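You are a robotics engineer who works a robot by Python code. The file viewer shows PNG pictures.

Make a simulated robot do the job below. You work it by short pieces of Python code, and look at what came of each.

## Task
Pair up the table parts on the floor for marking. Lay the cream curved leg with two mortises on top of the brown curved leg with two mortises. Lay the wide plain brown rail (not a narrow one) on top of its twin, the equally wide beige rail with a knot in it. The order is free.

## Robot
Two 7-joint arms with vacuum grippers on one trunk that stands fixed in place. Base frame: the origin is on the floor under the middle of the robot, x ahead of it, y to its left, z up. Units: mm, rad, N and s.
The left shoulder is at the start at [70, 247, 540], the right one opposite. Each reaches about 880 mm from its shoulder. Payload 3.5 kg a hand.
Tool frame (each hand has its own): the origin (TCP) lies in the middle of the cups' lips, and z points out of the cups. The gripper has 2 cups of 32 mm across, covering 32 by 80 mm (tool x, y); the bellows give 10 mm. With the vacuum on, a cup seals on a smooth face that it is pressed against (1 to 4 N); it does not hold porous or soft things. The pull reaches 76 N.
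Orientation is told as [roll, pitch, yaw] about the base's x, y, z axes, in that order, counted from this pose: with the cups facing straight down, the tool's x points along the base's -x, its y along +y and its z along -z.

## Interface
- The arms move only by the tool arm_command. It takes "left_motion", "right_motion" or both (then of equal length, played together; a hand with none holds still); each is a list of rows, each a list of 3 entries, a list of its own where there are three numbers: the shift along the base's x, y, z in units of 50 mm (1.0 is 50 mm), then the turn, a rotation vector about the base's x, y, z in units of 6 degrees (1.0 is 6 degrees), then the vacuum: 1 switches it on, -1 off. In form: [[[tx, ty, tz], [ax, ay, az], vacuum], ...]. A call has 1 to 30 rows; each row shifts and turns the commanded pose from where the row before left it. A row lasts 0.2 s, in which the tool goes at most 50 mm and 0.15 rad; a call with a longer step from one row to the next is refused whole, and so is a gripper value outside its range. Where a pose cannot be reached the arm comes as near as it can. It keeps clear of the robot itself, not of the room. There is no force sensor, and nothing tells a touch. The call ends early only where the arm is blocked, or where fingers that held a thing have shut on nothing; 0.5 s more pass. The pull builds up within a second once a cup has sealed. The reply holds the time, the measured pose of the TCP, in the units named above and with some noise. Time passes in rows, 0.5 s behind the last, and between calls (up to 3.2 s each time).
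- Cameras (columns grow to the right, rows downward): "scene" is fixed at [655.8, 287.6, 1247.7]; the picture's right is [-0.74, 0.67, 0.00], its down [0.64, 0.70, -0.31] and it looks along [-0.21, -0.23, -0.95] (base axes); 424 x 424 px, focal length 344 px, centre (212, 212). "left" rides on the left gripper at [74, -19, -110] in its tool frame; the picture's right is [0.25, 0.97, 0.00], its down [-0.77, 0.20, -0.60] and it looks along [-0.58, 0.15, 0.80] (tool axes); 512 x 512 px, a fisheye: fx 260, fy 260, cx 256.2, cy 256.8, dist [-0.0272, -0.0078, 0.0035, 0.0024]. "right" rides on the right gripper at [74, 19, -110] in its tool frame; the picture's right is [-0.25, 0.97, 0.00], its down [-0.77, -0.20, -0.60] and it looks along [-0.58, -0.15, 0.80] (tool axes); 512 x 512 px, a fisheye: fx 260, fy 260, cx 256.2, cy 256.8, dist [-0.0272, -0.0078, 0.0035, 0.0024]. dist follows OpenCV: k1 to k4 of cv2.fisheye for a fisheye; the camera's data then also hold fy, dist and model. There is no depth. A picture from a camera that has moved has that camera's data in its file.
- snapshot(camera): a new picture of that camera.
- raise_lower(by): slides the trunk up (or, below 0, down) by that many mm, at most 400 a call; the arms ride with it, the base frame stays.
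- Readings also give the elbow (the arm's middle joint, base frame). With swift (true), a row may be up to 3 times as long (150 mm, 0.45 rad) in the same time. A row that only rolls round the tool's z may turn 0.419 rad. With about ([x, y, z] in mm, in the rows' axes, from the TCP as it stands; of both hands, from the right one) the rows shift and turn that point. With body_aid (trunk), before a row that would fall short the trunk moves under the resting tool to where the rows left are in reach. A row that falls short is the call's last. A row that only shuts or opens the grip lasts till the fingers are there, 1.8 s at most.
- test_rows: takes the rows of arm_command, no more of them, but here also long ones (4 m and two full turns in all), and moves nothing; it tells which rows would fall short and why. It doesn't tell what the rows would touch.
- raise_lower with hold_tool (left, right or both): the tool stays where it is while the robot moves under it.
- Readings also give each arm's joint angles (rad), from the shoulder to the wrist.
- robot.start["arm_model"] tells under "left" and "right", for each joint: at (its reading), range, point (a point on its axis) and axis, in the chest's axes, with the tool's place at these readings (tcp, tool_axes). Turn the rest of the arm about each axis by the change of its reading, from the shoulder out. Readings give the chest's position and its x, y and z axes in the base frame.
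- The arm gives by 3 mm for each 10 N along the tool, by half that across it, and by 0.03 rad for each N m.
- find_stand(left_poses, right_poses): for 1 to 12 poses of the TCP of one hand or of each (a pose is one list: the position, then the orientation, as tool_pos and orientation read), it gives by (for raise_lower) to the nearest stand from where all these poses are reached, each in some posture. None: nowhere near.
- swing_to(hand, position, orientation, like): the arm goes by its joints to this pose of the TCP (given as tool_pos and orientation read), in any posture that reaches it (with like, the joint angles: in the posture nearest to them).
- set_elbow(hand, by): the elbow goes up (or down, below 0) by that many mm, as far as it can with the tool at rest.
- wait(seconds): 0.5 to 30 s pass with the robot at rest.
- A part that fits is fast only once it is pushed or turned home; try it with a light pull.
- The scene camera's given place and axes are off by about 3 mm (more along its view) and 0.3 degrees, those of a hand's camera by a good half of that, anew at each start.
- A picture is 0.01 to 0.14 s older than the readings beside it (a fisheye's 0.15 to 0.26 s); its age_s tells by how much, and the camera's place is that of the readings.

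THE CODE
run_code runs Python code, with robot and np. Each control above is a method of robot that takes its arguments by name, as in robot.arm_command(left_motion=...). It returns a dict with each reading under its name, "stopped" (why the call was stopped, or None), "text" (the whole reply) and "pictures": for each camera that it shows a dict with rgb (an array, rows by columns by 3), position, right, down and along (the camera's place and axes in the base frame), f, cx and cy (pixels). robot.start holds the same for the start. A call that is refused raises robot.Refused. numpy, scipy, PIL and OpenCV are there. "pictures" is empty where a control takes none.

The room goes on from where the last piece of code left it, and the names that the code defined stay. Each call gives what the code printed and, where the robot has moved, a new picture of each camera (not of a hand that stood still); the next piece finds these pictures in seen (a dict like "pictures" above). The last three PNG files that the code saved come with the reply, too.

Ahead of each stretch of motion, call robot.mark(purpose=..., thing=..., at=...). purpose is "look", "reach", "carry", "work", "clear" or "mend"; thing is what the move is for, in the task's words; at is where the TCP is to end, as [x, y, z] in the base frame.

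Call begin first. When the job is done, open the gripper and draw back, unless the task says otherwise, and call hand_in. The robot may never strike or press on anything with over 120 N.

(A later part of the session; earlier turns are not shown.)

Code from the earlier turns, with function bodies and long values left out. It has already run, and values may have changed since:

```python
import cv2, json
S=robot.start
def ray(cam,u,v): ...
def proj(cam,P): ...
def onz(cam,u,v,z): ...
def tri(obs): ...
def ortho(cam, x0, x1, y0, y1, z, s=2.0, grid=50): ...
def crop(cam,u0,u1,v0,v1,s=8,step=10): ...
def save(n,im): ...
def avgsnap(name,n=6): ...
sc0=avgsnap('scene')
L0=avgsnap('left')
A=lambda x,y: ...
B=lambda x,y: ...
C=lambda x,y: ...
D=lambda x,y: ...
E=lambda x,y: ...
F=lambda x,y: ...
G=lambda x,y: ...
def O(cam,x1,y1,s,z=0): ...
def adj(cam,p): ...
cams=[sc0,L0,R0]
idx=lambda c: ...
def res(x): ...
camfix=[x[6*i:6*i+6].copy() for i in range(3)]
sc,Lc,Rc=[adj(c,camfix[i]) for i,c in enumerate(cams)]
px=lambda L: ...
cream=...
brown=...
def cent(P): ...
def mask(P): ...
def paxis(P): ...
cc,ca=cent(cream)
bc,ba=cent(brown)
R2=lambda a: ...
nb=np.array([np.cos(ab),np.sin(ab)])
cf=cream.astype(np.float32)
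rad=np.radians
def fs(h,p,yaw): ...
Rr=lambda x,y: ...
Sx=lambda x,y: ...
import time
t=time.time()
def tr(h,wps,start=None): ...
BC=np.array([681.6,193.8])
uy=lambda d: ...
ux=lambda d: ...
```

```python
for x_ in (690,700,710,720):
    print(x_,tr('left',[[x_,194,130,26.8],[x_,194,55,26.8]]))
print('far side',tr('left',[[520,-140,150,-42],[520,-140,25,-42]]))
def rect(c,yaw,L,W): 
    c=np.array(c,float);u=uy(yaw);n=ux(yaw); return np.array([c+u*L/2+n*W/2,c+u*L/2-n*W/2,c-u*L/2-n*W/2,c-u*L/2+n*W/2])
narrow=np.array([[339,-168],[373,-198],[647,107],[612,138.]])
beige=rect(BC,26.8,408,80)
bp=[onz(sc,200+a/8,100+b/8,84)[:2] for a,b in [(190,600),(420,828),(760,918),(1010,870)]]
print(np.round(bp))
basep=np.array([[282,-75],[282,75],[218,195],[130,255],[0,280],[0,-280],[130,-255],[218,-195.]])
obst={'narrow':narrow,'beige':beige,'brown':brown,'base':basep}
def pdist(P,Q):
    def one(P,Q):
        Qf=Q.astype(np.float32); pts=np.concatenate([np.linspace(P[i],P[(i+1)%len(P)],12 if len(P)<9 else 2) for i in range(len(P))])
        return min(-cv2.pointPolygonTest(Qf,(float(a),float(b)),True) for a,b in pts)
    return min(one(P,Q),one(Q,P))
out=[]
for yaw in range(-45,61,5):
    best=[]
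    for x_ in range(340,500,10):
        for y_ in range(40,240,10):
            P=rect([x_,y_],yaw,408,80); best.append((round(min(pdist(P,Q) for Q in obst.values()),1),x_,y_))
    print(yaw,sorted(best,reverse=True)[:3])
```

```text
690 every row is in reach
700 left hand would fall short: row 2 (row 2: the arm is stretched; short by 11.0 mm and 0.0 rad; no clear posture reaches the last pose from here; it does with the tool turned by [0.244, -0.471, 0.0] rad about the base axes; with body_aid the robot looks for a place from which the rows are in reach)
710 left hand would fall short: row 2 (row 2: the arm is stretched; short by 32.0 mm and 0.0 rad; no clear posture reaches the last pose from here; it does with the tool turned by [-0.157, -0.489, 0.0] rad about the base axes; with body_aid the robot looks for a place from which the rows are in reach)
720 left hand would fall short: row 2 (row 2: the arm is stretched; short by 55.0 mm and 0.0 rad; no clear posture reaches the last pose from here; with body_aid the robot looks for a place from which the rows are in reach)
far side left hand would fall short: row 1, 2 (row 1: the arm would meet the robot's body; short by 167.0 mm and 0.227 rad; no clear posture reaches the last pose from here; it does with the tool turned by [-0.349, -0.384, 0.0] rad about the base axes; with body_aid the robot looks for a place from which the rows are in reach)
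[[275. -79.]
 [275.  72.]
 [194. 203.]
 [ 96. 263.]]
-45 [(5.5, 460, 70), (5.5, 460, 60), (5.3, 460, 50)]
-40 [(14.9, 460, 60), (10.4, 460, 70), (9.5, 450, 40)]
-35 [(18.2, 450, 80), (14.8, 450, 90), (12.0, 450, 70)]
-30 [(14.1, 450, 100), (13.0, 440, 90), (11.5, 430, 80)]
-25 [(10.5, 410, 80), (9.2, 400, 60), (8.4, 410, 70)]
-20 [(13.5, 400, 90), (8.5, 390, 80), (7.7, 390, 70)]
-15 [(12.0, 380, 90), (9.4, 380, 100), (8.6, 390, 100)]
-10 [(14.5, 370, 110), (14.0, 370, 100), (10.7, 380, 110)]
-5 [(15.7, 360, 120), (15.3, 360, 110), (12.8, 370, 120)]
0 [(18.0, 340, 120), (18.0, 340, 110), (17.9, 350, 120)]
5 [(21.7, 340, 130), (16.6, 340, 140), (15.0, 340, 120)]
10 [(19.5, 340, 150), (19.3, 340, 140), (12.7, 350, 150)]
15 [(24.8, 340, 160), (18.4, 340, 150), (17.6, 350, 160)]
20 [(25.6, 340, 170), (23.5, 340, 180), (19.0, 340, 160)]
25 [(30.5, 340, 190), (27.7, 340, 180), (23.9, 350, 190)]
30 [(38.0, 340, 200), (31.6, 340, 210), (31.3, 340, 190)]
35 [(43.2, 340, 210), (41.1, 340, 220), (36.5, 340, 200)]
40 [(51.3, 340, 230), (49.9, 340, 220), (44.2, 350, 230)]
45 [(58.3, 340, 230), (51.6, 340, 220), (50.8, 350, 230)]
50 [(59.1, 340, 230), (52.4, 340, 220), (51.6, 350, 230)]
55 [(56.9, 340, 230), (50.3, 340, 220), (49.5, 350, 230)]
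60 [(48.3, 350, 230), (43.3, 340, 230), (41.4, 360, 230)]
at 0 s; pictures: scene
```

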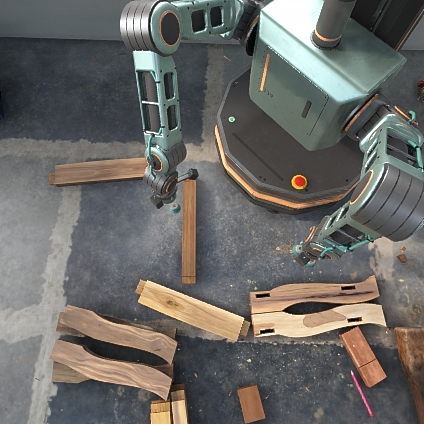

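```python
def railpoly(c,yaw):
    L=[(-40,-179),(-40,179),(-9,179),(-9,204),(39,204),(40,179),(40,-179),(39,-204),(-9,-204),(-9,-179)]
    return np.array([np.array(c,float)+a*ux(yaw)+b*uy(yaw) for a,b in L])
for base in (0,180):
    best=[]
    for yaw in range(-40,-27,2):
        for x_ in range(436,472,3):
            for y_ in range(55,105,4):
                P=railpoly([x_,y_],yaw+base); d=[round(pdist(P,Q),1) for Q in obst.values()]; best.append((min(d),yaw+base,x_,y_,d))
    print(sorted(best,reverse=True)[:3])
for y in (145,-35):
    print(y,tr('right',[[594,-429,110,53],[594,-429,25,53],[594,-429,120,53],[530,-170,130,(53+y)/2],[452,78,110,y],[452,78,25,y],[452,78,120,y],[480,-250,230,y]]))
print(tr('left',[[394,509,120,60],[394,509,35,60],[394,509,100,60],[343,446,100,60],[343,446,75,60],[343,446,150,60],[461,92,120,-35],[461,92,25,-35],[461,92,130,-35],[674,208,130,26.8],[674,208,55,26.8],[674,208,130,26.8],[480,260,260,26.8]]))
```

```text
[(25.2, -32, 436, 91, [27.1, 30.9, 25.6, 25.2]), (24.9, -32, 439, 91, [24.9, 28.2, 26.3, 28.2]), (24.9, -34, 442, 87, [26.8, 24.9, 35.5, 26.7])]
[(25.2, 146, 454, 95, [25.5, 25.2, 35.1, 25.6]), (23.6, 148, 448, 95, [24.0, 33.9, 23.6, 24.8]), (23.4, 146, 454, 99, [28.2, 23.4, 32.5, 25.6])]
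145 every row is in reach
-35 every row is in reach
every row is in reach
at 0 s; pictures: scene
```

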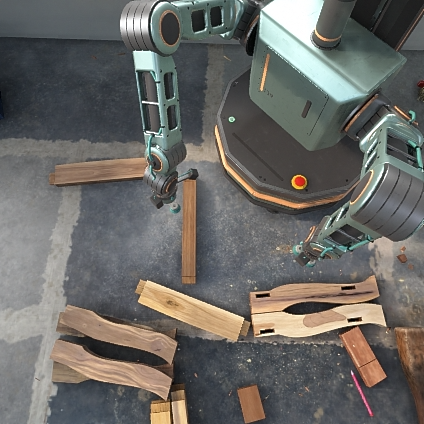

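```python
for g in ([454,95],[460,105],[466,115]):
    print(g,tr('right',[[594,-429,110,53],[594,-429,25,53],[594,-429,120,53],[540,-170,130,100],[*g,100,146],[*g,25,146],[*g,120,146],[480,-250,230,146]]))
def path(wps,vmax=42,wmax=7.0,acc=14,blend=45):
    """waypoints [x,y,z,yaw deg] -> row poses; corners rounded, speed eased at both ends"""
    k=vmax/wmax; W=np.array(wps,float); 
    ln=lambda d:max(np.linalg.norm(d[:3]),abs(d[3])*k)
    pts=[W[0]]
    for i in range(1,len(W)-1):
        a,b=W[i-1]-W[i],W[i+1]-W[i]
        p0=W[i]+a*min(.5,blend/ln(a)); p2=W[i]+b*min(.5,blend/ln(b))
        pts+=[(1-t)**2*p0+2*t*(1-t)*W[i]+t*t*p2 for t in np.linspace(0,1,20)]
    pts.append(W[-1]); pts=np.array(pts)
    s=np.r_[0,np.cumsum([ln(d)+1e-9 for d in np.diff(pts,axis=0)])]
    n=1
    while True:
        i=np.arange(n); v=np.minimum(vmax,np.minimum((i+.7)*acc,(n-i-.4)*acc))
        if v.sum()>=s[-1]: break
        n+=1
    ss=np.cumsum(v)*s[-1]/v.sum()
    return np.stack([np.interp(ss,s,pts[:,j]) for j in range(4)],1)
cmd={h:np.r_[S[h+'_tool_pos'],np.degrees(S[h+'_orientation'][2])] for h in ('left','right')}
def torows(start,poses,vac):
    d=np.diff(np.vstack([start,poses]),axis=0); vac=np.broadcast_to(vac,len(d))
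    return [[[float(a) for a in r[:3]/50],[0.,0.,float(r[3]/6)],int(v)] for r,v in zip(d,vac)]
def play(h,poses,vac):
    global last
    rows=torows(cmd[h],poses,vac)
    t=robot.test_rows(**{h+'_motion':rows})['text']
    assert 'every row is in reach' in t,t
    last=robot.arm_command(**{h+'_motion':rows}); cmd[h]=np.array(poses[-1],float)
    print(len(rows),'rows; stopped',last['stopped'],'cmd',cmd[h].round(1),'meas',last[h+'_tool_pos'],np.degrees(last[h+'_orientation']).round(2),'chest',last['chest position'],'q',last[h+'_joint angles'])
    return last
# hand-camera corrections carried in the camera's own axes
def handcam(name,n=4):
    i={'left':1,'right':2}[name]; c0=cams[i]; c=avgsnap(name,n)
    M0=np.stack([c0['right'],c0['down'],c0['along']],1); M=np.stack([c['right'],c['down'],c['along']],1); T=M@M0.T
    return adj(c,np.r_[T@camfix[i][:3],T@camfix[i][3:]])
def scenecam(n=4): return adj(avgsnap('scene',n),camfix[0])
RC=np.array([594.2,-428.7]); Ryaw=52.9
robot.mark(purpose='reach',thing='wide plain brown rail',at=[594,-429,27])
play('right',path([cmd['right'],[*RC,135,Ryaw],[*RC,85,Ryaw]],blend=70),-1)
R1=handcam('right'); s1=scenecam()
def draw(im,P,x1,y1,s,col=(255,0,0)):
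    cv2.polylines(im,[np.round(np.c_[(y1-P[:,1])*s,(x1-P[:,0])*s]).astype(np.int32)],True,col,1,cv2.LINE_AA); return im
save('c1',np.hstack([draw(ortho(c,390,820,-600,-240,30,s=2.5),rect(RC,Ryaw,358,80),820,-240,2.5) for c in (s1,R1)]))
```

```text
[454, 95] every row is in reach
[460, 105] every row is in reach
[466, 115] every row is in reach
14 rows; stopped None cmd [ 594.2 -428.7   85.    52.9] meas [592.7, -430.5, 83.6] [ 0.11  0.06 52.77] chest [1.2, -0.2, 539.1] q [1.677, 0.307, -0.103, 1.14, -0.084, -0.536, -1.196]
at 3 s; pictures: scene, right, c1.png
```

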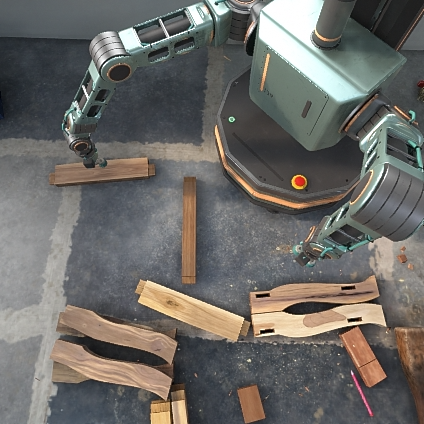

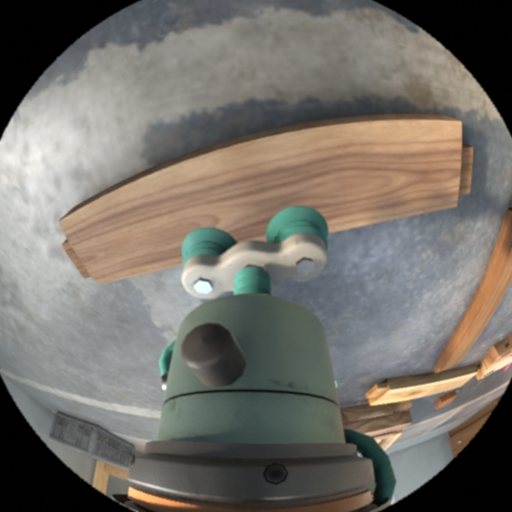

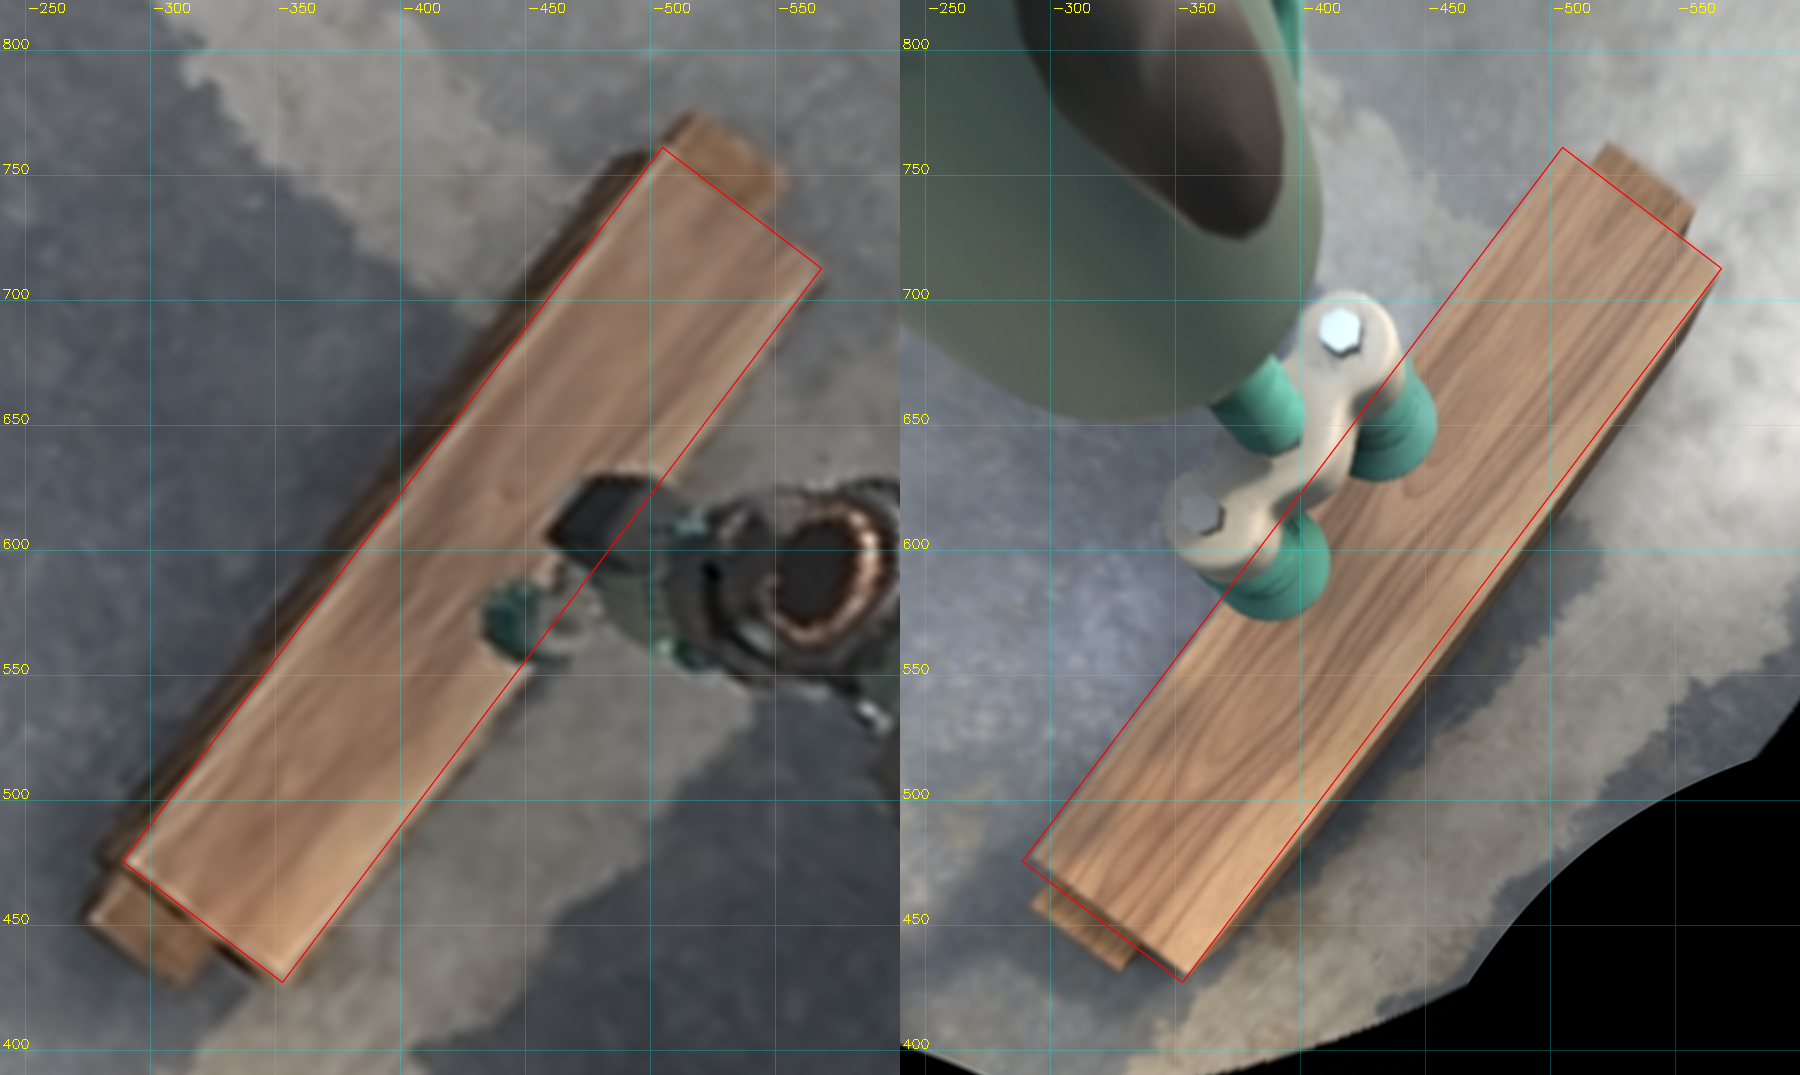

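```python
def meas(h,n=6):
    rs=[robot.snapshot(camera=h) for _ in range(n)]
    if h+'_tool_pos' in rs[0]:
        return np.r_[np.mean([r[h+'_tool_pos'] for r in rs],0),np.degrees(np.mean([r[h+'_orientation'] for r in rs],0))]
    return rs[0].keys()
m=meas('right'); print(m)
if isinstance(m,np.ndarray): cmd['right']=np.r_[m[:3],m[5]]
P=path([cmd['right'],[*RC,24.5,Ryaw]],vmax=22,acc=9)
P=np.vstack([P,P[-1],P[-1]])
play('right',P,[-1]*(len(P)-4)+[1]*4)
print(last['text'])
print(meas('right'))
R2c=handcam('right')
save('c1',draw(ortho(R2c,390,820,-600,-240,29,s=2.5),rect(RC,Ryaw,358,80),820,-240,2.5))
```

```text
dict_keys(['stopped', 'text', 'taken', 'pictures'])
7 rows; stopped None cmd [ 594.2 -428.7   24.5   52.9] meas [593.0, -429.9, 29.5] [-0.17  0.   52.88] chest [-0.8, 1.0, 540.6] q [1.504, 0.304, -0.065, 0.962, -0.098, -0.545, -1.171]
time_s: 4.8
left_tool_pos: [325.9, 323.6, 233.7]
left_orientation: [-0.001, -0.002, -0.001]
left_joint angles: [2.334, 0.234, -0.18, 2.456, 0.03, 0.148, -0.288]
left_elbow: [344.1, 334.8, 756.7]
right_tool_pos: [593.0, -429.9, 29.5]
right_orientation: [-0.003, 0.0, 0.923]
right_joint angles: [1.504, 0.304, -0.065, 0.962, -0.098, -0.545, -1.171]
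right_elbow: [406.0, -355.1, 487.7]
right joints allow a turn about the tool's z of: [5.934, -3.665]
trunk travel left (down, up): [-36.0, 804.0]
chest position: [-0.8, 1.0, 540.6]
chest axes: [[1.0, -0.0003, 0.0012], [0.0003, 1.0, -0.0012], [-0.0012, 0.0012, 1.0]]
dict_keys(['stopped', 'text', 'taken', 'pictures'])
at 5 s; pictures: scene, right, c1.png
```

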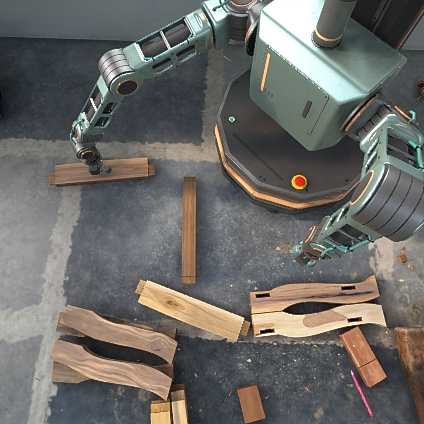

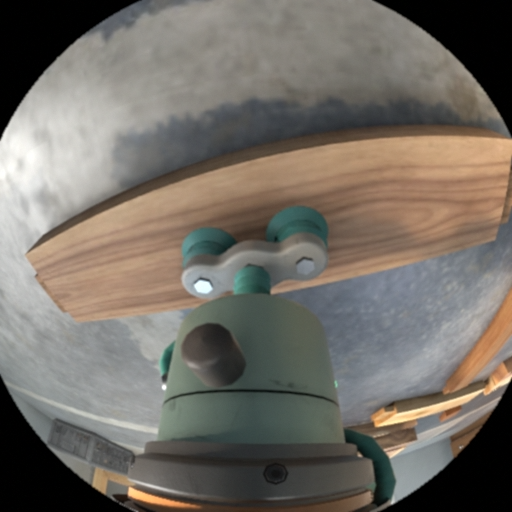

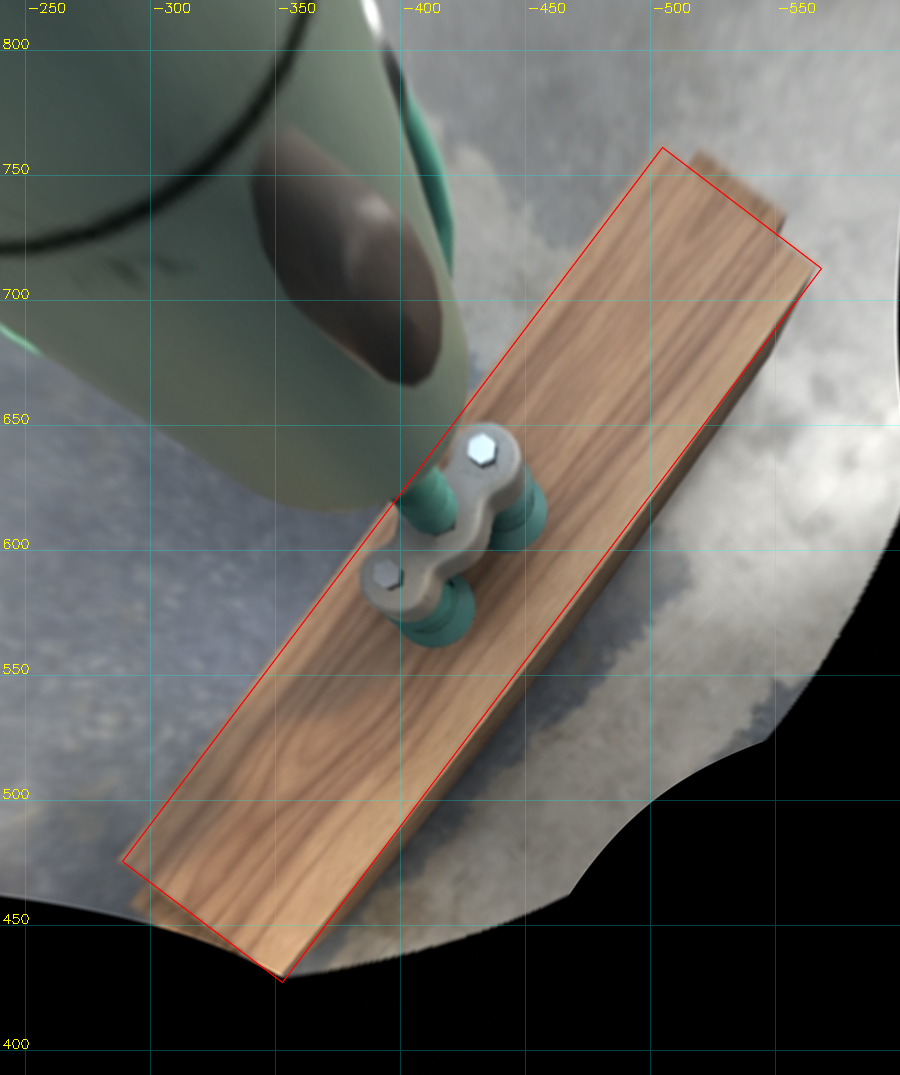

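```python
def held(before,after,poly,z):
    m=np.zeros((512,512),np.uint8)
    pts=np.concatenate([np.linspace(poly[i],poly[(i+1)%len(poly)],15) for i in range(len(poly))])
    cv2.fillPoly(m,[proj(before,np.c_[pts,np.full(len(pts),z)]).round().astype(np.int32)],1)
    m=cv2.erode(m,np.ones((5,5),np.uint8))>0
    w=lambda c:(c['rgb'][...,0].astype(int)-c['rgb'][...,2])>22
    a=w(before)&m
    return (w(after)&a).sum()/a.sum()
HP=np.array([454.,95.]); Hyaw=146
robot.mark(purpose='carry',thing='wide plain brown rail',at=[454,95,30])
r=play('right',path([cmd['right'],[*RC,70,Ryaw],[592,-410,105,56]],vmax=30,acc=11,blend=25),1)
f=held(R2c,r['pictures']['right'],rect(RC,Ryaw,358,80),30); print('held',f)
if f>.93:
    play('right',path([cmd['right'],[550,-170,130,102],[*HP,125,Hyaw],[*HP,85,Hyaw]],vmax=38,acc=11,blend=60),1)
    R3=handcam('right'); s3=scenecam()
    z=last['right_tool_pos'][2]
    save('c1',np.hstack([draw(ortho(c,250,680,-150,350,z,s=1.8),rect(HP,Hyaw,358,80),680,350,1.8) for c in (s3,R3)]))
```

```text
6 rows; stopped None cmd [ 592. -410.  105.   56.] meas [590.8, -410.3, 105.4] [-0.29 -0.06 55.75] chest [0.9, -0.5, 541.1] q [1.754, 0.276, -0.103, 1.241, -0.058, -0.501, -1.234]
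Traceback (most recent call last):
  File "code16", line 13, in <module>
    f=held(R2c,r['pictures']['right'],rect(RC,Ryaw,358,80),30); print('held',f)
               ~~~~~~~~~~~~~^^^^^^^^^
KeyError: 'right'
at 6 s; pictures: scene, right
```

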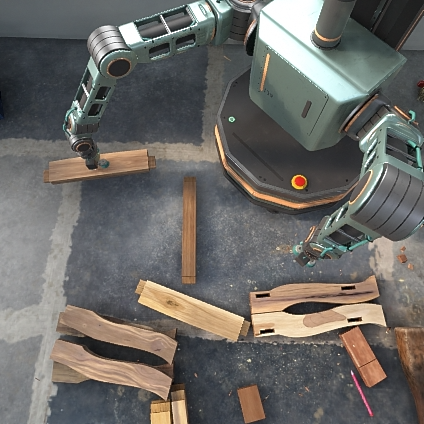

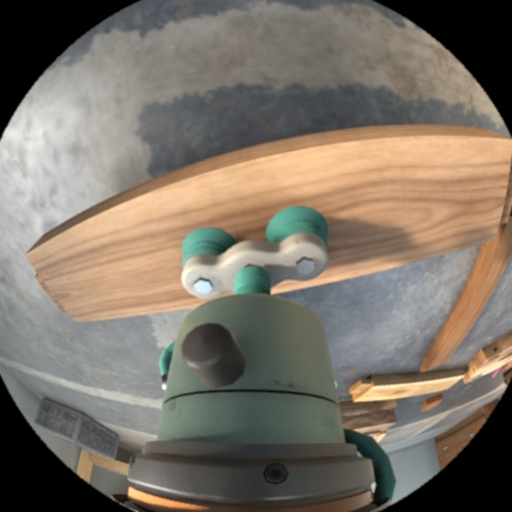

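```python
def sync(h): cmd[h]=np.r_[last[h+'_tool_pos'],cmd[h][3]+((np.degrees(last[h+'_orientation'][2])-cmd[h][3]+180)%360-180)]
sync('right')
play('right',path([cmd['right'],[550,-170,130,102],[*HP,125,Hyaw],[*HP,85,Hyaw]],vmax=38,acc=11,blend=60),1)
R3=handcam('right'); s3=scenecam()
z=last['right_tool_pos'][2]
save('c1',np.hstack([draw(ortho(c,250,680,-150,350,z,s=1.8),rect(HP,Hyaw,358,80),680,350,1.8) for c in (s3,R3)]))
save('c2',cv2.resize(handcam('left')['rgb'],None,fx=2,fy=2,interpolation=cv2.INTER_CUBIC))
```

```text
18 rows; stopped None cmd [454.  95.  85. 146.] meas [453.9, 95.1, 85.0] [ 1.100e-01 -6.000e-02  1.461e+02] chest [0.9, -0.4, 541.0] q [1.573, -0.367, 0.771, 1.26, 0.796, -0.222, -2.403]
at 10 s; pictures: scene, right, c1.png, c2.png
```

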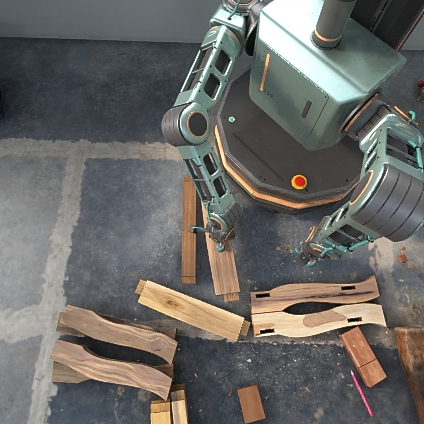

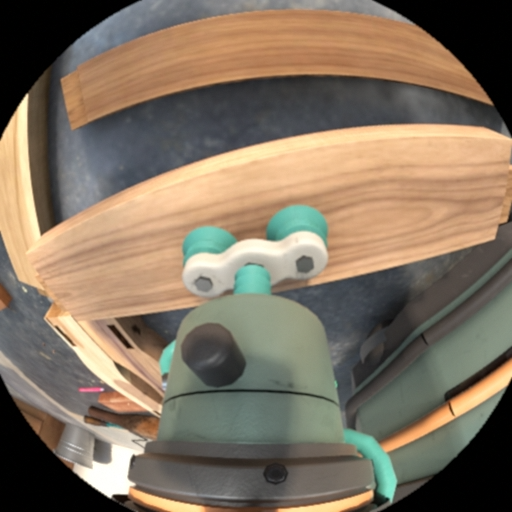

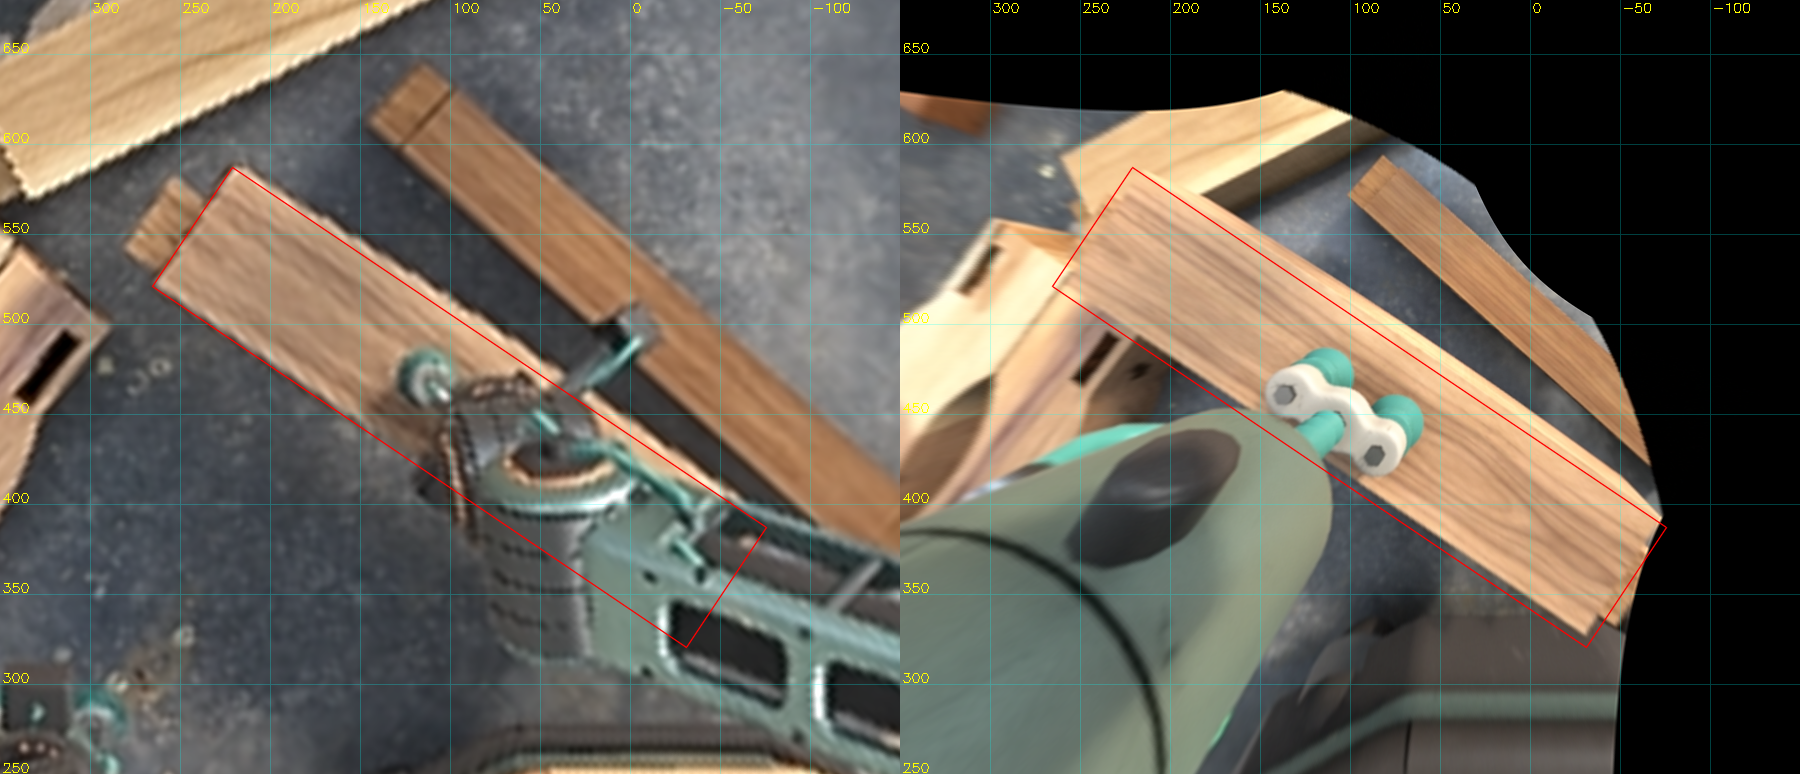

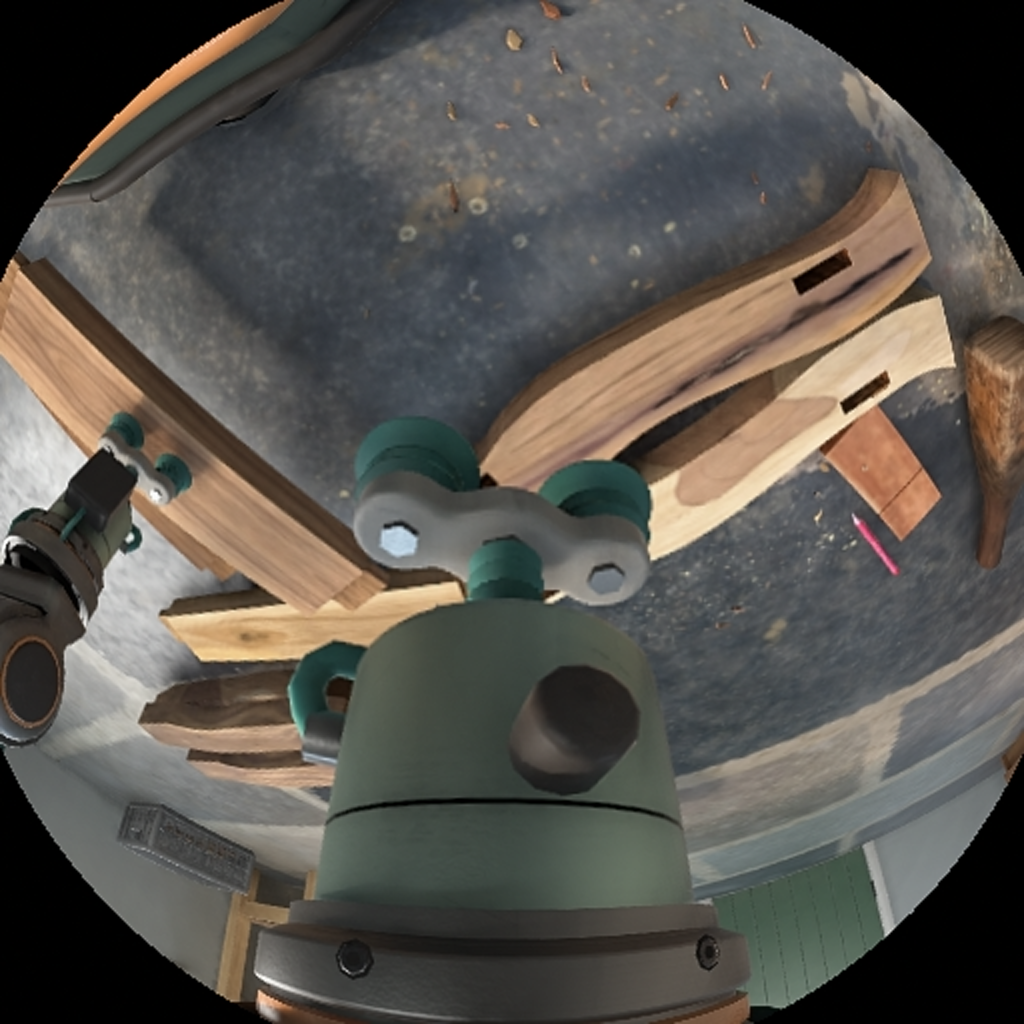

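```python
sync('right')
play('right',path([cmd['right'],[*HP,28,Hyaw]],vmax=20,acc=7),1)
assert last['right_tool_pos'][2]<32
robot.mark(purpose='clear',thing='wide plain brown rail',at=[480,-230,220])
P=path([cmd['right'],[*HP,120,Hyaw],[480,-230,220,Hyaw]],blend=50)
P=np.vstack([[cmd['right']]*3,P])
play('right',P,-1)
s4=scenecam(); L4=handcam('left'); R4=handcam('right')
save('c1',np.hstack([draw(ortho(c,250,680,-150,350,30,s=1.8),rect(HP,Hyaw,358,80),680,350,1.8) for c in (s4,L4)]))
```

```text
6 rows; stopped None cmd [454.  95.  28. 146.] meas [455.7, 95.7, 30.7] [ 0.000e+00 -6.000e-02  1.461e+02] chest [0.5, -0.5, 541.3] q [1.438, -0.412, 0.665, 1.11, 0.737, -0.227, -2.44]
16 rows; stopped None cmd [ 480. -230.  220.  146.] meas [481.1, -229.7, 219.7] [-1.100e-01  0.000e+00  1.461e+02] chest [0.7, -0.5, 541.6] q [2.054, 0.435, 0.586, 1.957, 0.721, -0.154, -2.754]
at 16 s; pictures: scene, right, c1.png
```

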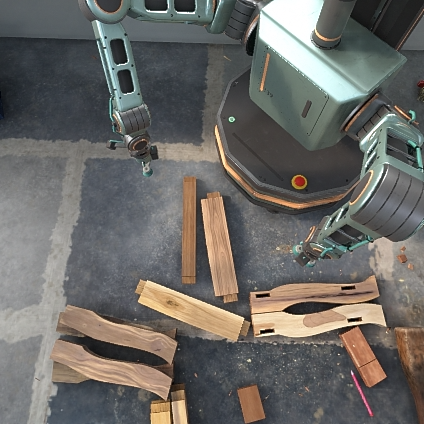

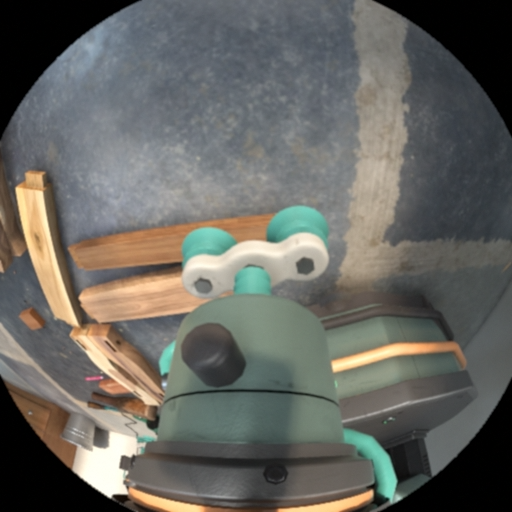

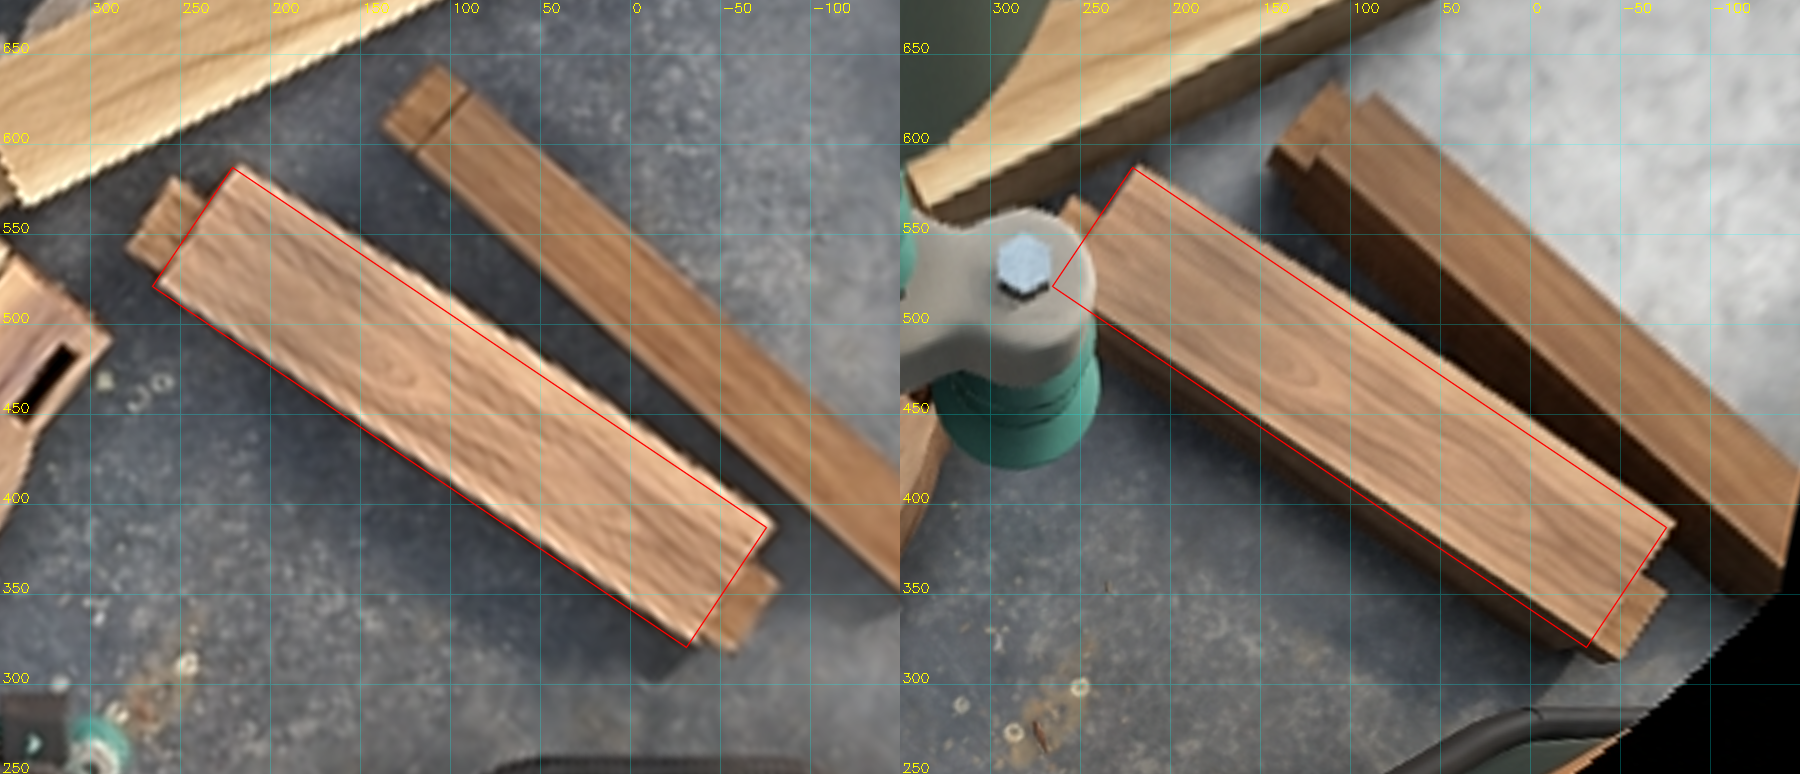

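```python
sync('left')
GL=np.array([392.8,507.6]); Gyaw=59
robot.mark(purpose='reach',thing='cream curved leg with two mortises',at=[393,508,40])
P=path([cmd['left'],[*GL,125,Gyaw],[*GL,37,Gyaw]],vmax=38,acc=8,blend=60)
P=np.vstack([P,P[-1],P[-1]])
play('left',P,[-1]*(len(P)-4)+[1]*4)
L5=handcam('left'); s5=scenecam()
save('c1',np.hstack([draw(draw(ortho(c,100,620,260,700,40,s=2),cream,620,700,2),brown,620,700,2,(0,255,0)) for c in (s5,L5)]))
```

```text
17 rows; stopped None cmd [392.8 507.6  37.   59. ] meas [393.3, 506.6, 39.9] [ 0.11  0.   58.84] chest [-0.5, -0.9, 541.0] q [1.742, 0.648, -0.136, 1.63, -0.03, -0.079, 0.372]
at 19 s; pictures: scene, left, c1.png
```

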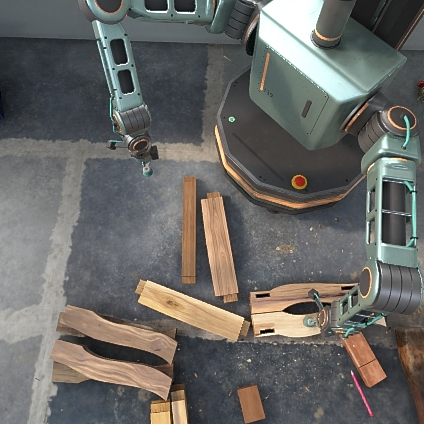

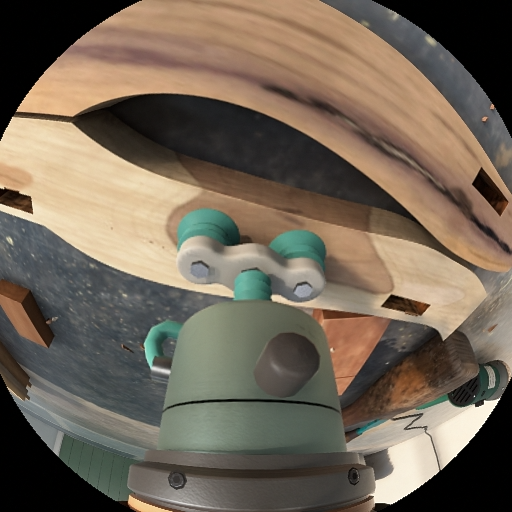

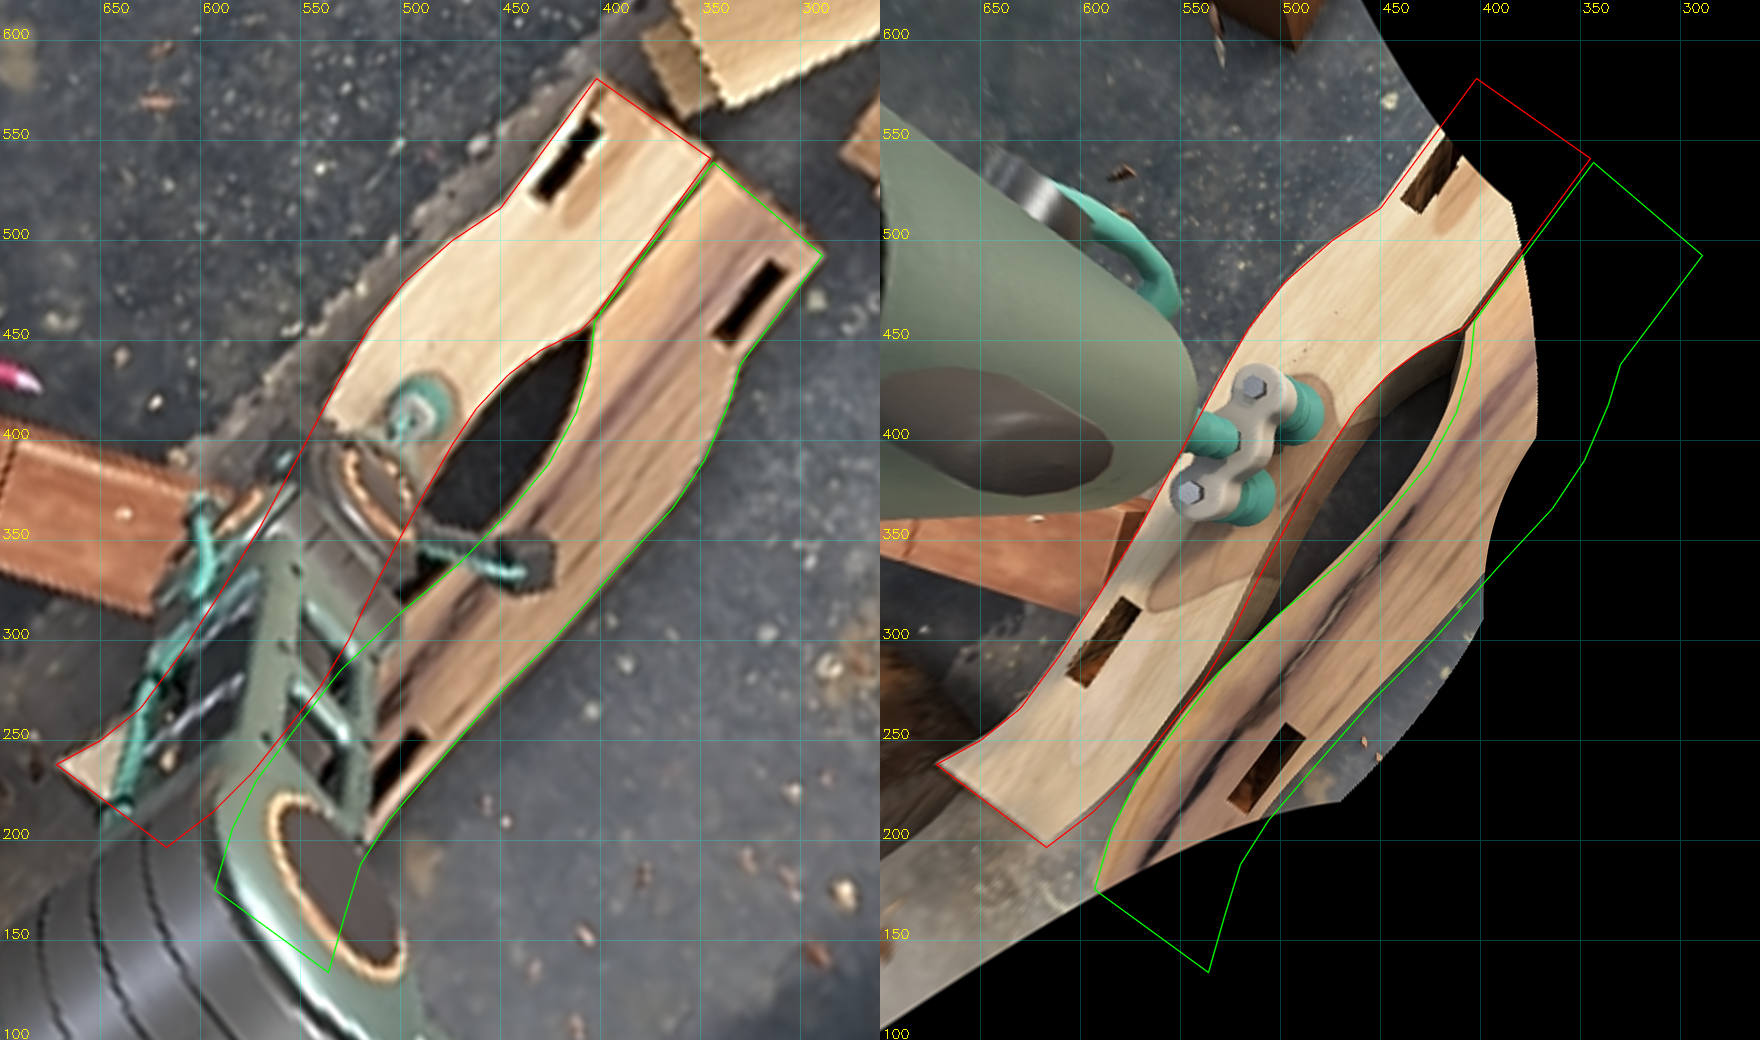

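```python
g0=np.array(last['left_tool_pos'][:2]); y0=np.degrees(last['left_orientation'][2])
TL=g0+(bc-cc)+6*nb; print(TL)
cmd['left']=np.r_[g0,38,y0]
robot.mark(purpose='carry',thing='cream curved leg with two mortises',at=[float(TL[0]),float(TL[1]),80])
P=path([cmd['left'],[*(g0+1.5*nb),118,y0],[*TL,118,y0],[*TL,100,y0]],vmax=22,acc=7,blend=22)
print(P.round(1))
play('left',P,1)
L6=handcam('left'); s6=scenecam(); z=last['left_tool_pos'][2]
cr2=cream+(bc-cc)+6*nb
save('c1',np.hstack([draw(ortho(c,100,620,260,700,z,s=2),cr2,620,700,2) for c in (s6,L6)]))
```

```text
[344.12834742 445.89419066]
[[393.4 506.7  42.5  58.8]
 [393.5 506.8  53.4  58.8]
 [393.7 507.1  70.7  58.8]
 [393.9 507.4  90.8  58.8]
 [391.8 504.8 110.3  58.8]
 [380.6 491.  118.   58.8]
 [367.9 475.3 118.   58.8]
 [355.3 459.7 117.9  58.8]
 [345.4 447.4 113.6  58.8]
 [344.1 445.9 103.8  58.8]
 [344.1 445.9 100.   58.8]]
11 rows; stopped None cmd [344.1 445.9 100.   58.8] meas [344.6, 446.0, 96.6] [ 0.    0.17 58.96] chest [0.5, -0.5, 540.4] q [1.962, 0.611, -0.208, 2.009, 0.024, 0.117, 0.391]
at 22 s; pictures: scene, left, c1.png
```

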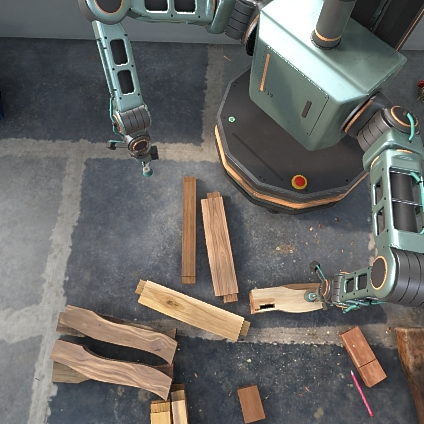

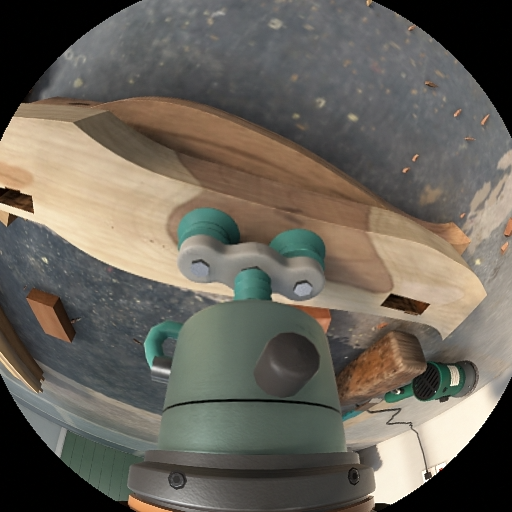

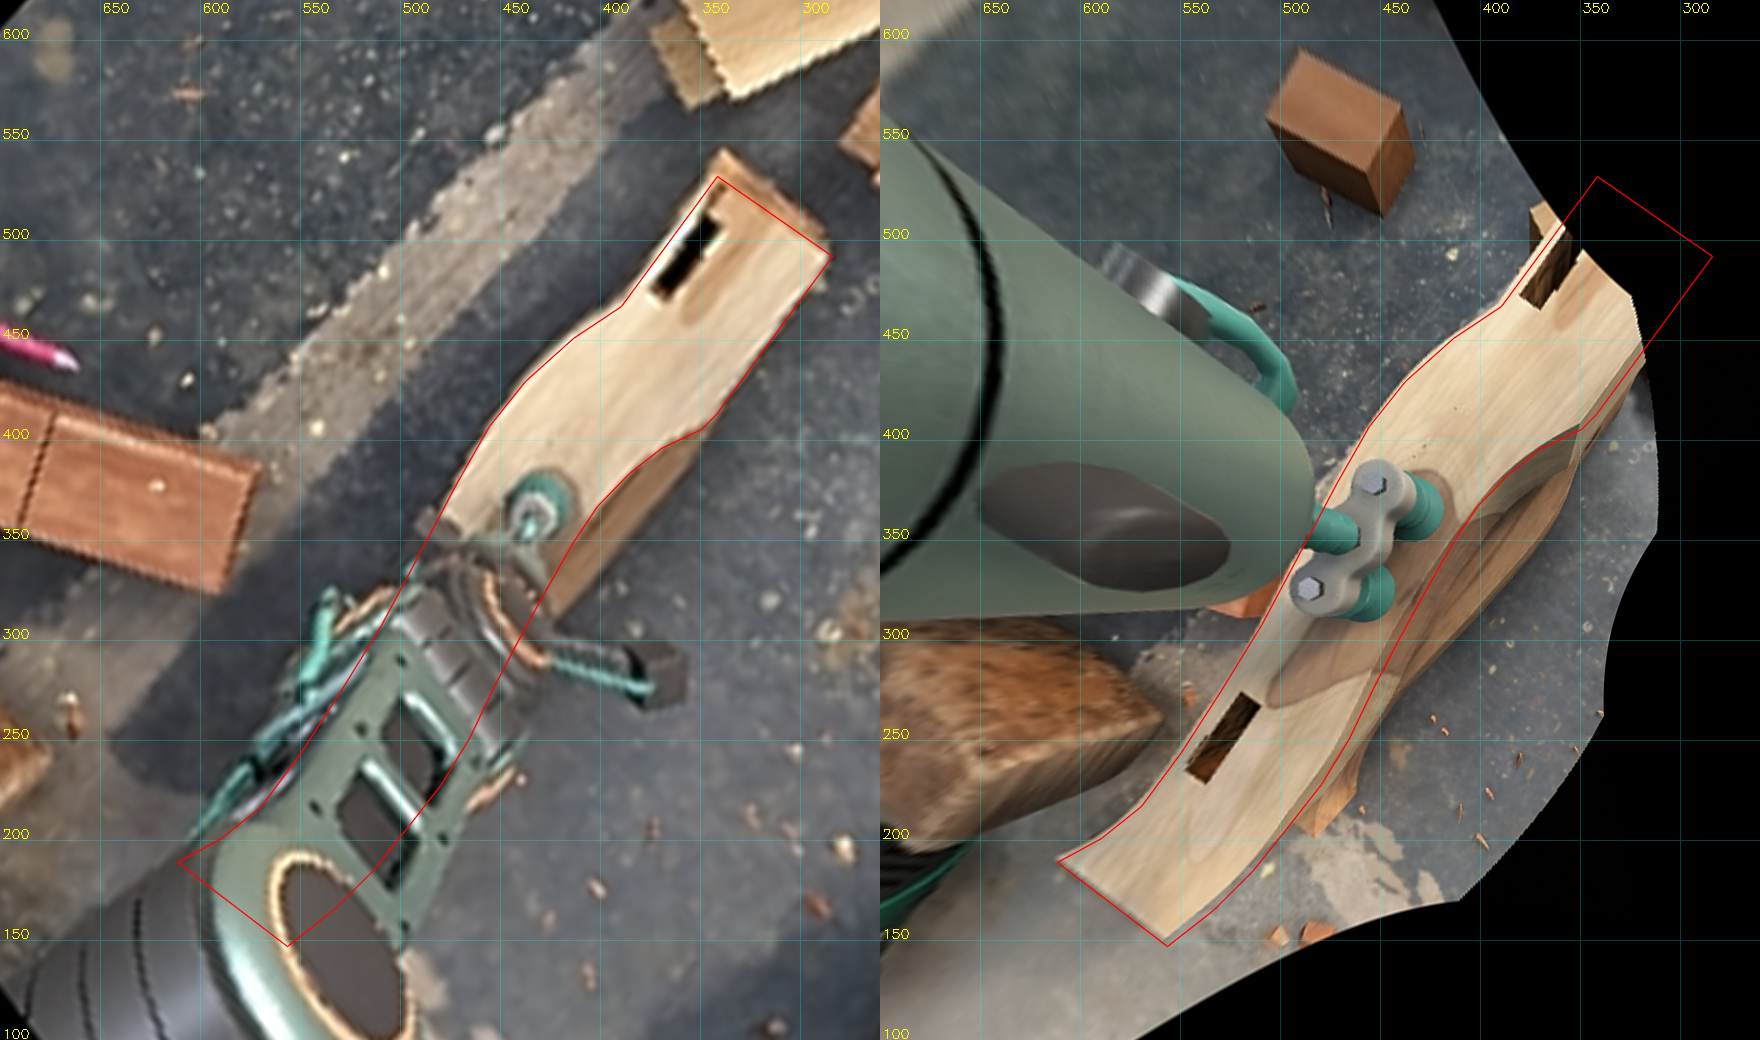

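```python
sync('left'); yl=cmd['left'][3]
play('left',path([cmd['left'],[*TL,76.5,yl]],vmax=8,acc=4),1)
zc=last['left_tool_pos'][2]; assert 78<zc<82.5,zc
robot.mark(purpose='clear',thing='cream curved leg with two mortises',at=[352,425,145])
P=path([cmd['left'],[*TL,125,yl],[352,425,145,yl-5]],vmax=30,acc=11,blend=20)
play('left',np.vstack([[cmd['left']]*3,P]),-1)
L7=handcam('left',2)
f=held(L6,L7,cr2[[3,4,5,6,7,8,9,10,11,12,13,14,15,16,17,18,19,20,21,22,23,24,25,26,27,28]],96.6); print('still as held?',f)
dif=np.abs(L7['rgb'][100:200,20:150].astype(int)-L6['rgb'][100:200,20:150]).mean(); print(dif)
save('c1',draw(ortho(L7,100,620,260,700,80,s=2),cr2,620,700,2))
assert dif>15
RC2=np.array([456.,92.5]); b=20; GR=RC2+b*uy(-34)
robot.mark(purpose='reach',thing='wide plain brown rail',at=[float(GR[0]),float(GR[1]),30])
sync('left')
P=path([cmd['left'],[*GR,125,-34],[*GR,27,-34]],vmax=40,acc=8,blend=55)
P=np.vstack([P,P[-1],P[-1]])
play('left',P,[-1]*(len(P)-4)+[1]*4)
L8=handcam('left'); s8=scenecam()
save('c2',np.hstack([draw(ortho(c,250,680,-150,350,30,s=1.8),rect(RC2,-34,358,80),680,350,1.8) for c in (s8,L8)]))
save('c3',draw(ortho(s8,100,620,260,700,80,s=2),cr2,620,700,2))
```

```text
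5 rows; stopped None cmd [344.1 445.9  76.5  59. ] meas [344.6, 446.8, 80.6] [ 0.06 -0.06 58.96] chest [0.2, -0.9, 540.6] q [1.901, 0.614, -0.18, 1.97, 0.016, 0.131, 0.394]
8 rows; stopped None cmd [352. 425. 145.  54.] meas [350.0, 425.5, 147.4] [-0.11 -0.11 54.14] chest [0.3, -0.7, 540.4] q [2.115, 0.545, -0.243, 2.129, 0.054, 0.101, 0.361]
still as held? 0.6994435980658409
45.167794871794875
22 rows; stopped None cmd [467.2 109.1  27.  -34. ] meas [468.7, 108.8, 30.7] [ -0.17   0.17 -34.09] chest [-0.7, -1.3, 540.8] q [1.67, -0.213, 0.195, 1.574, 0.173, -0.098, -0.38]
at 30 s; pictures: scene, left, c1.png, c2.png, c3.png
```

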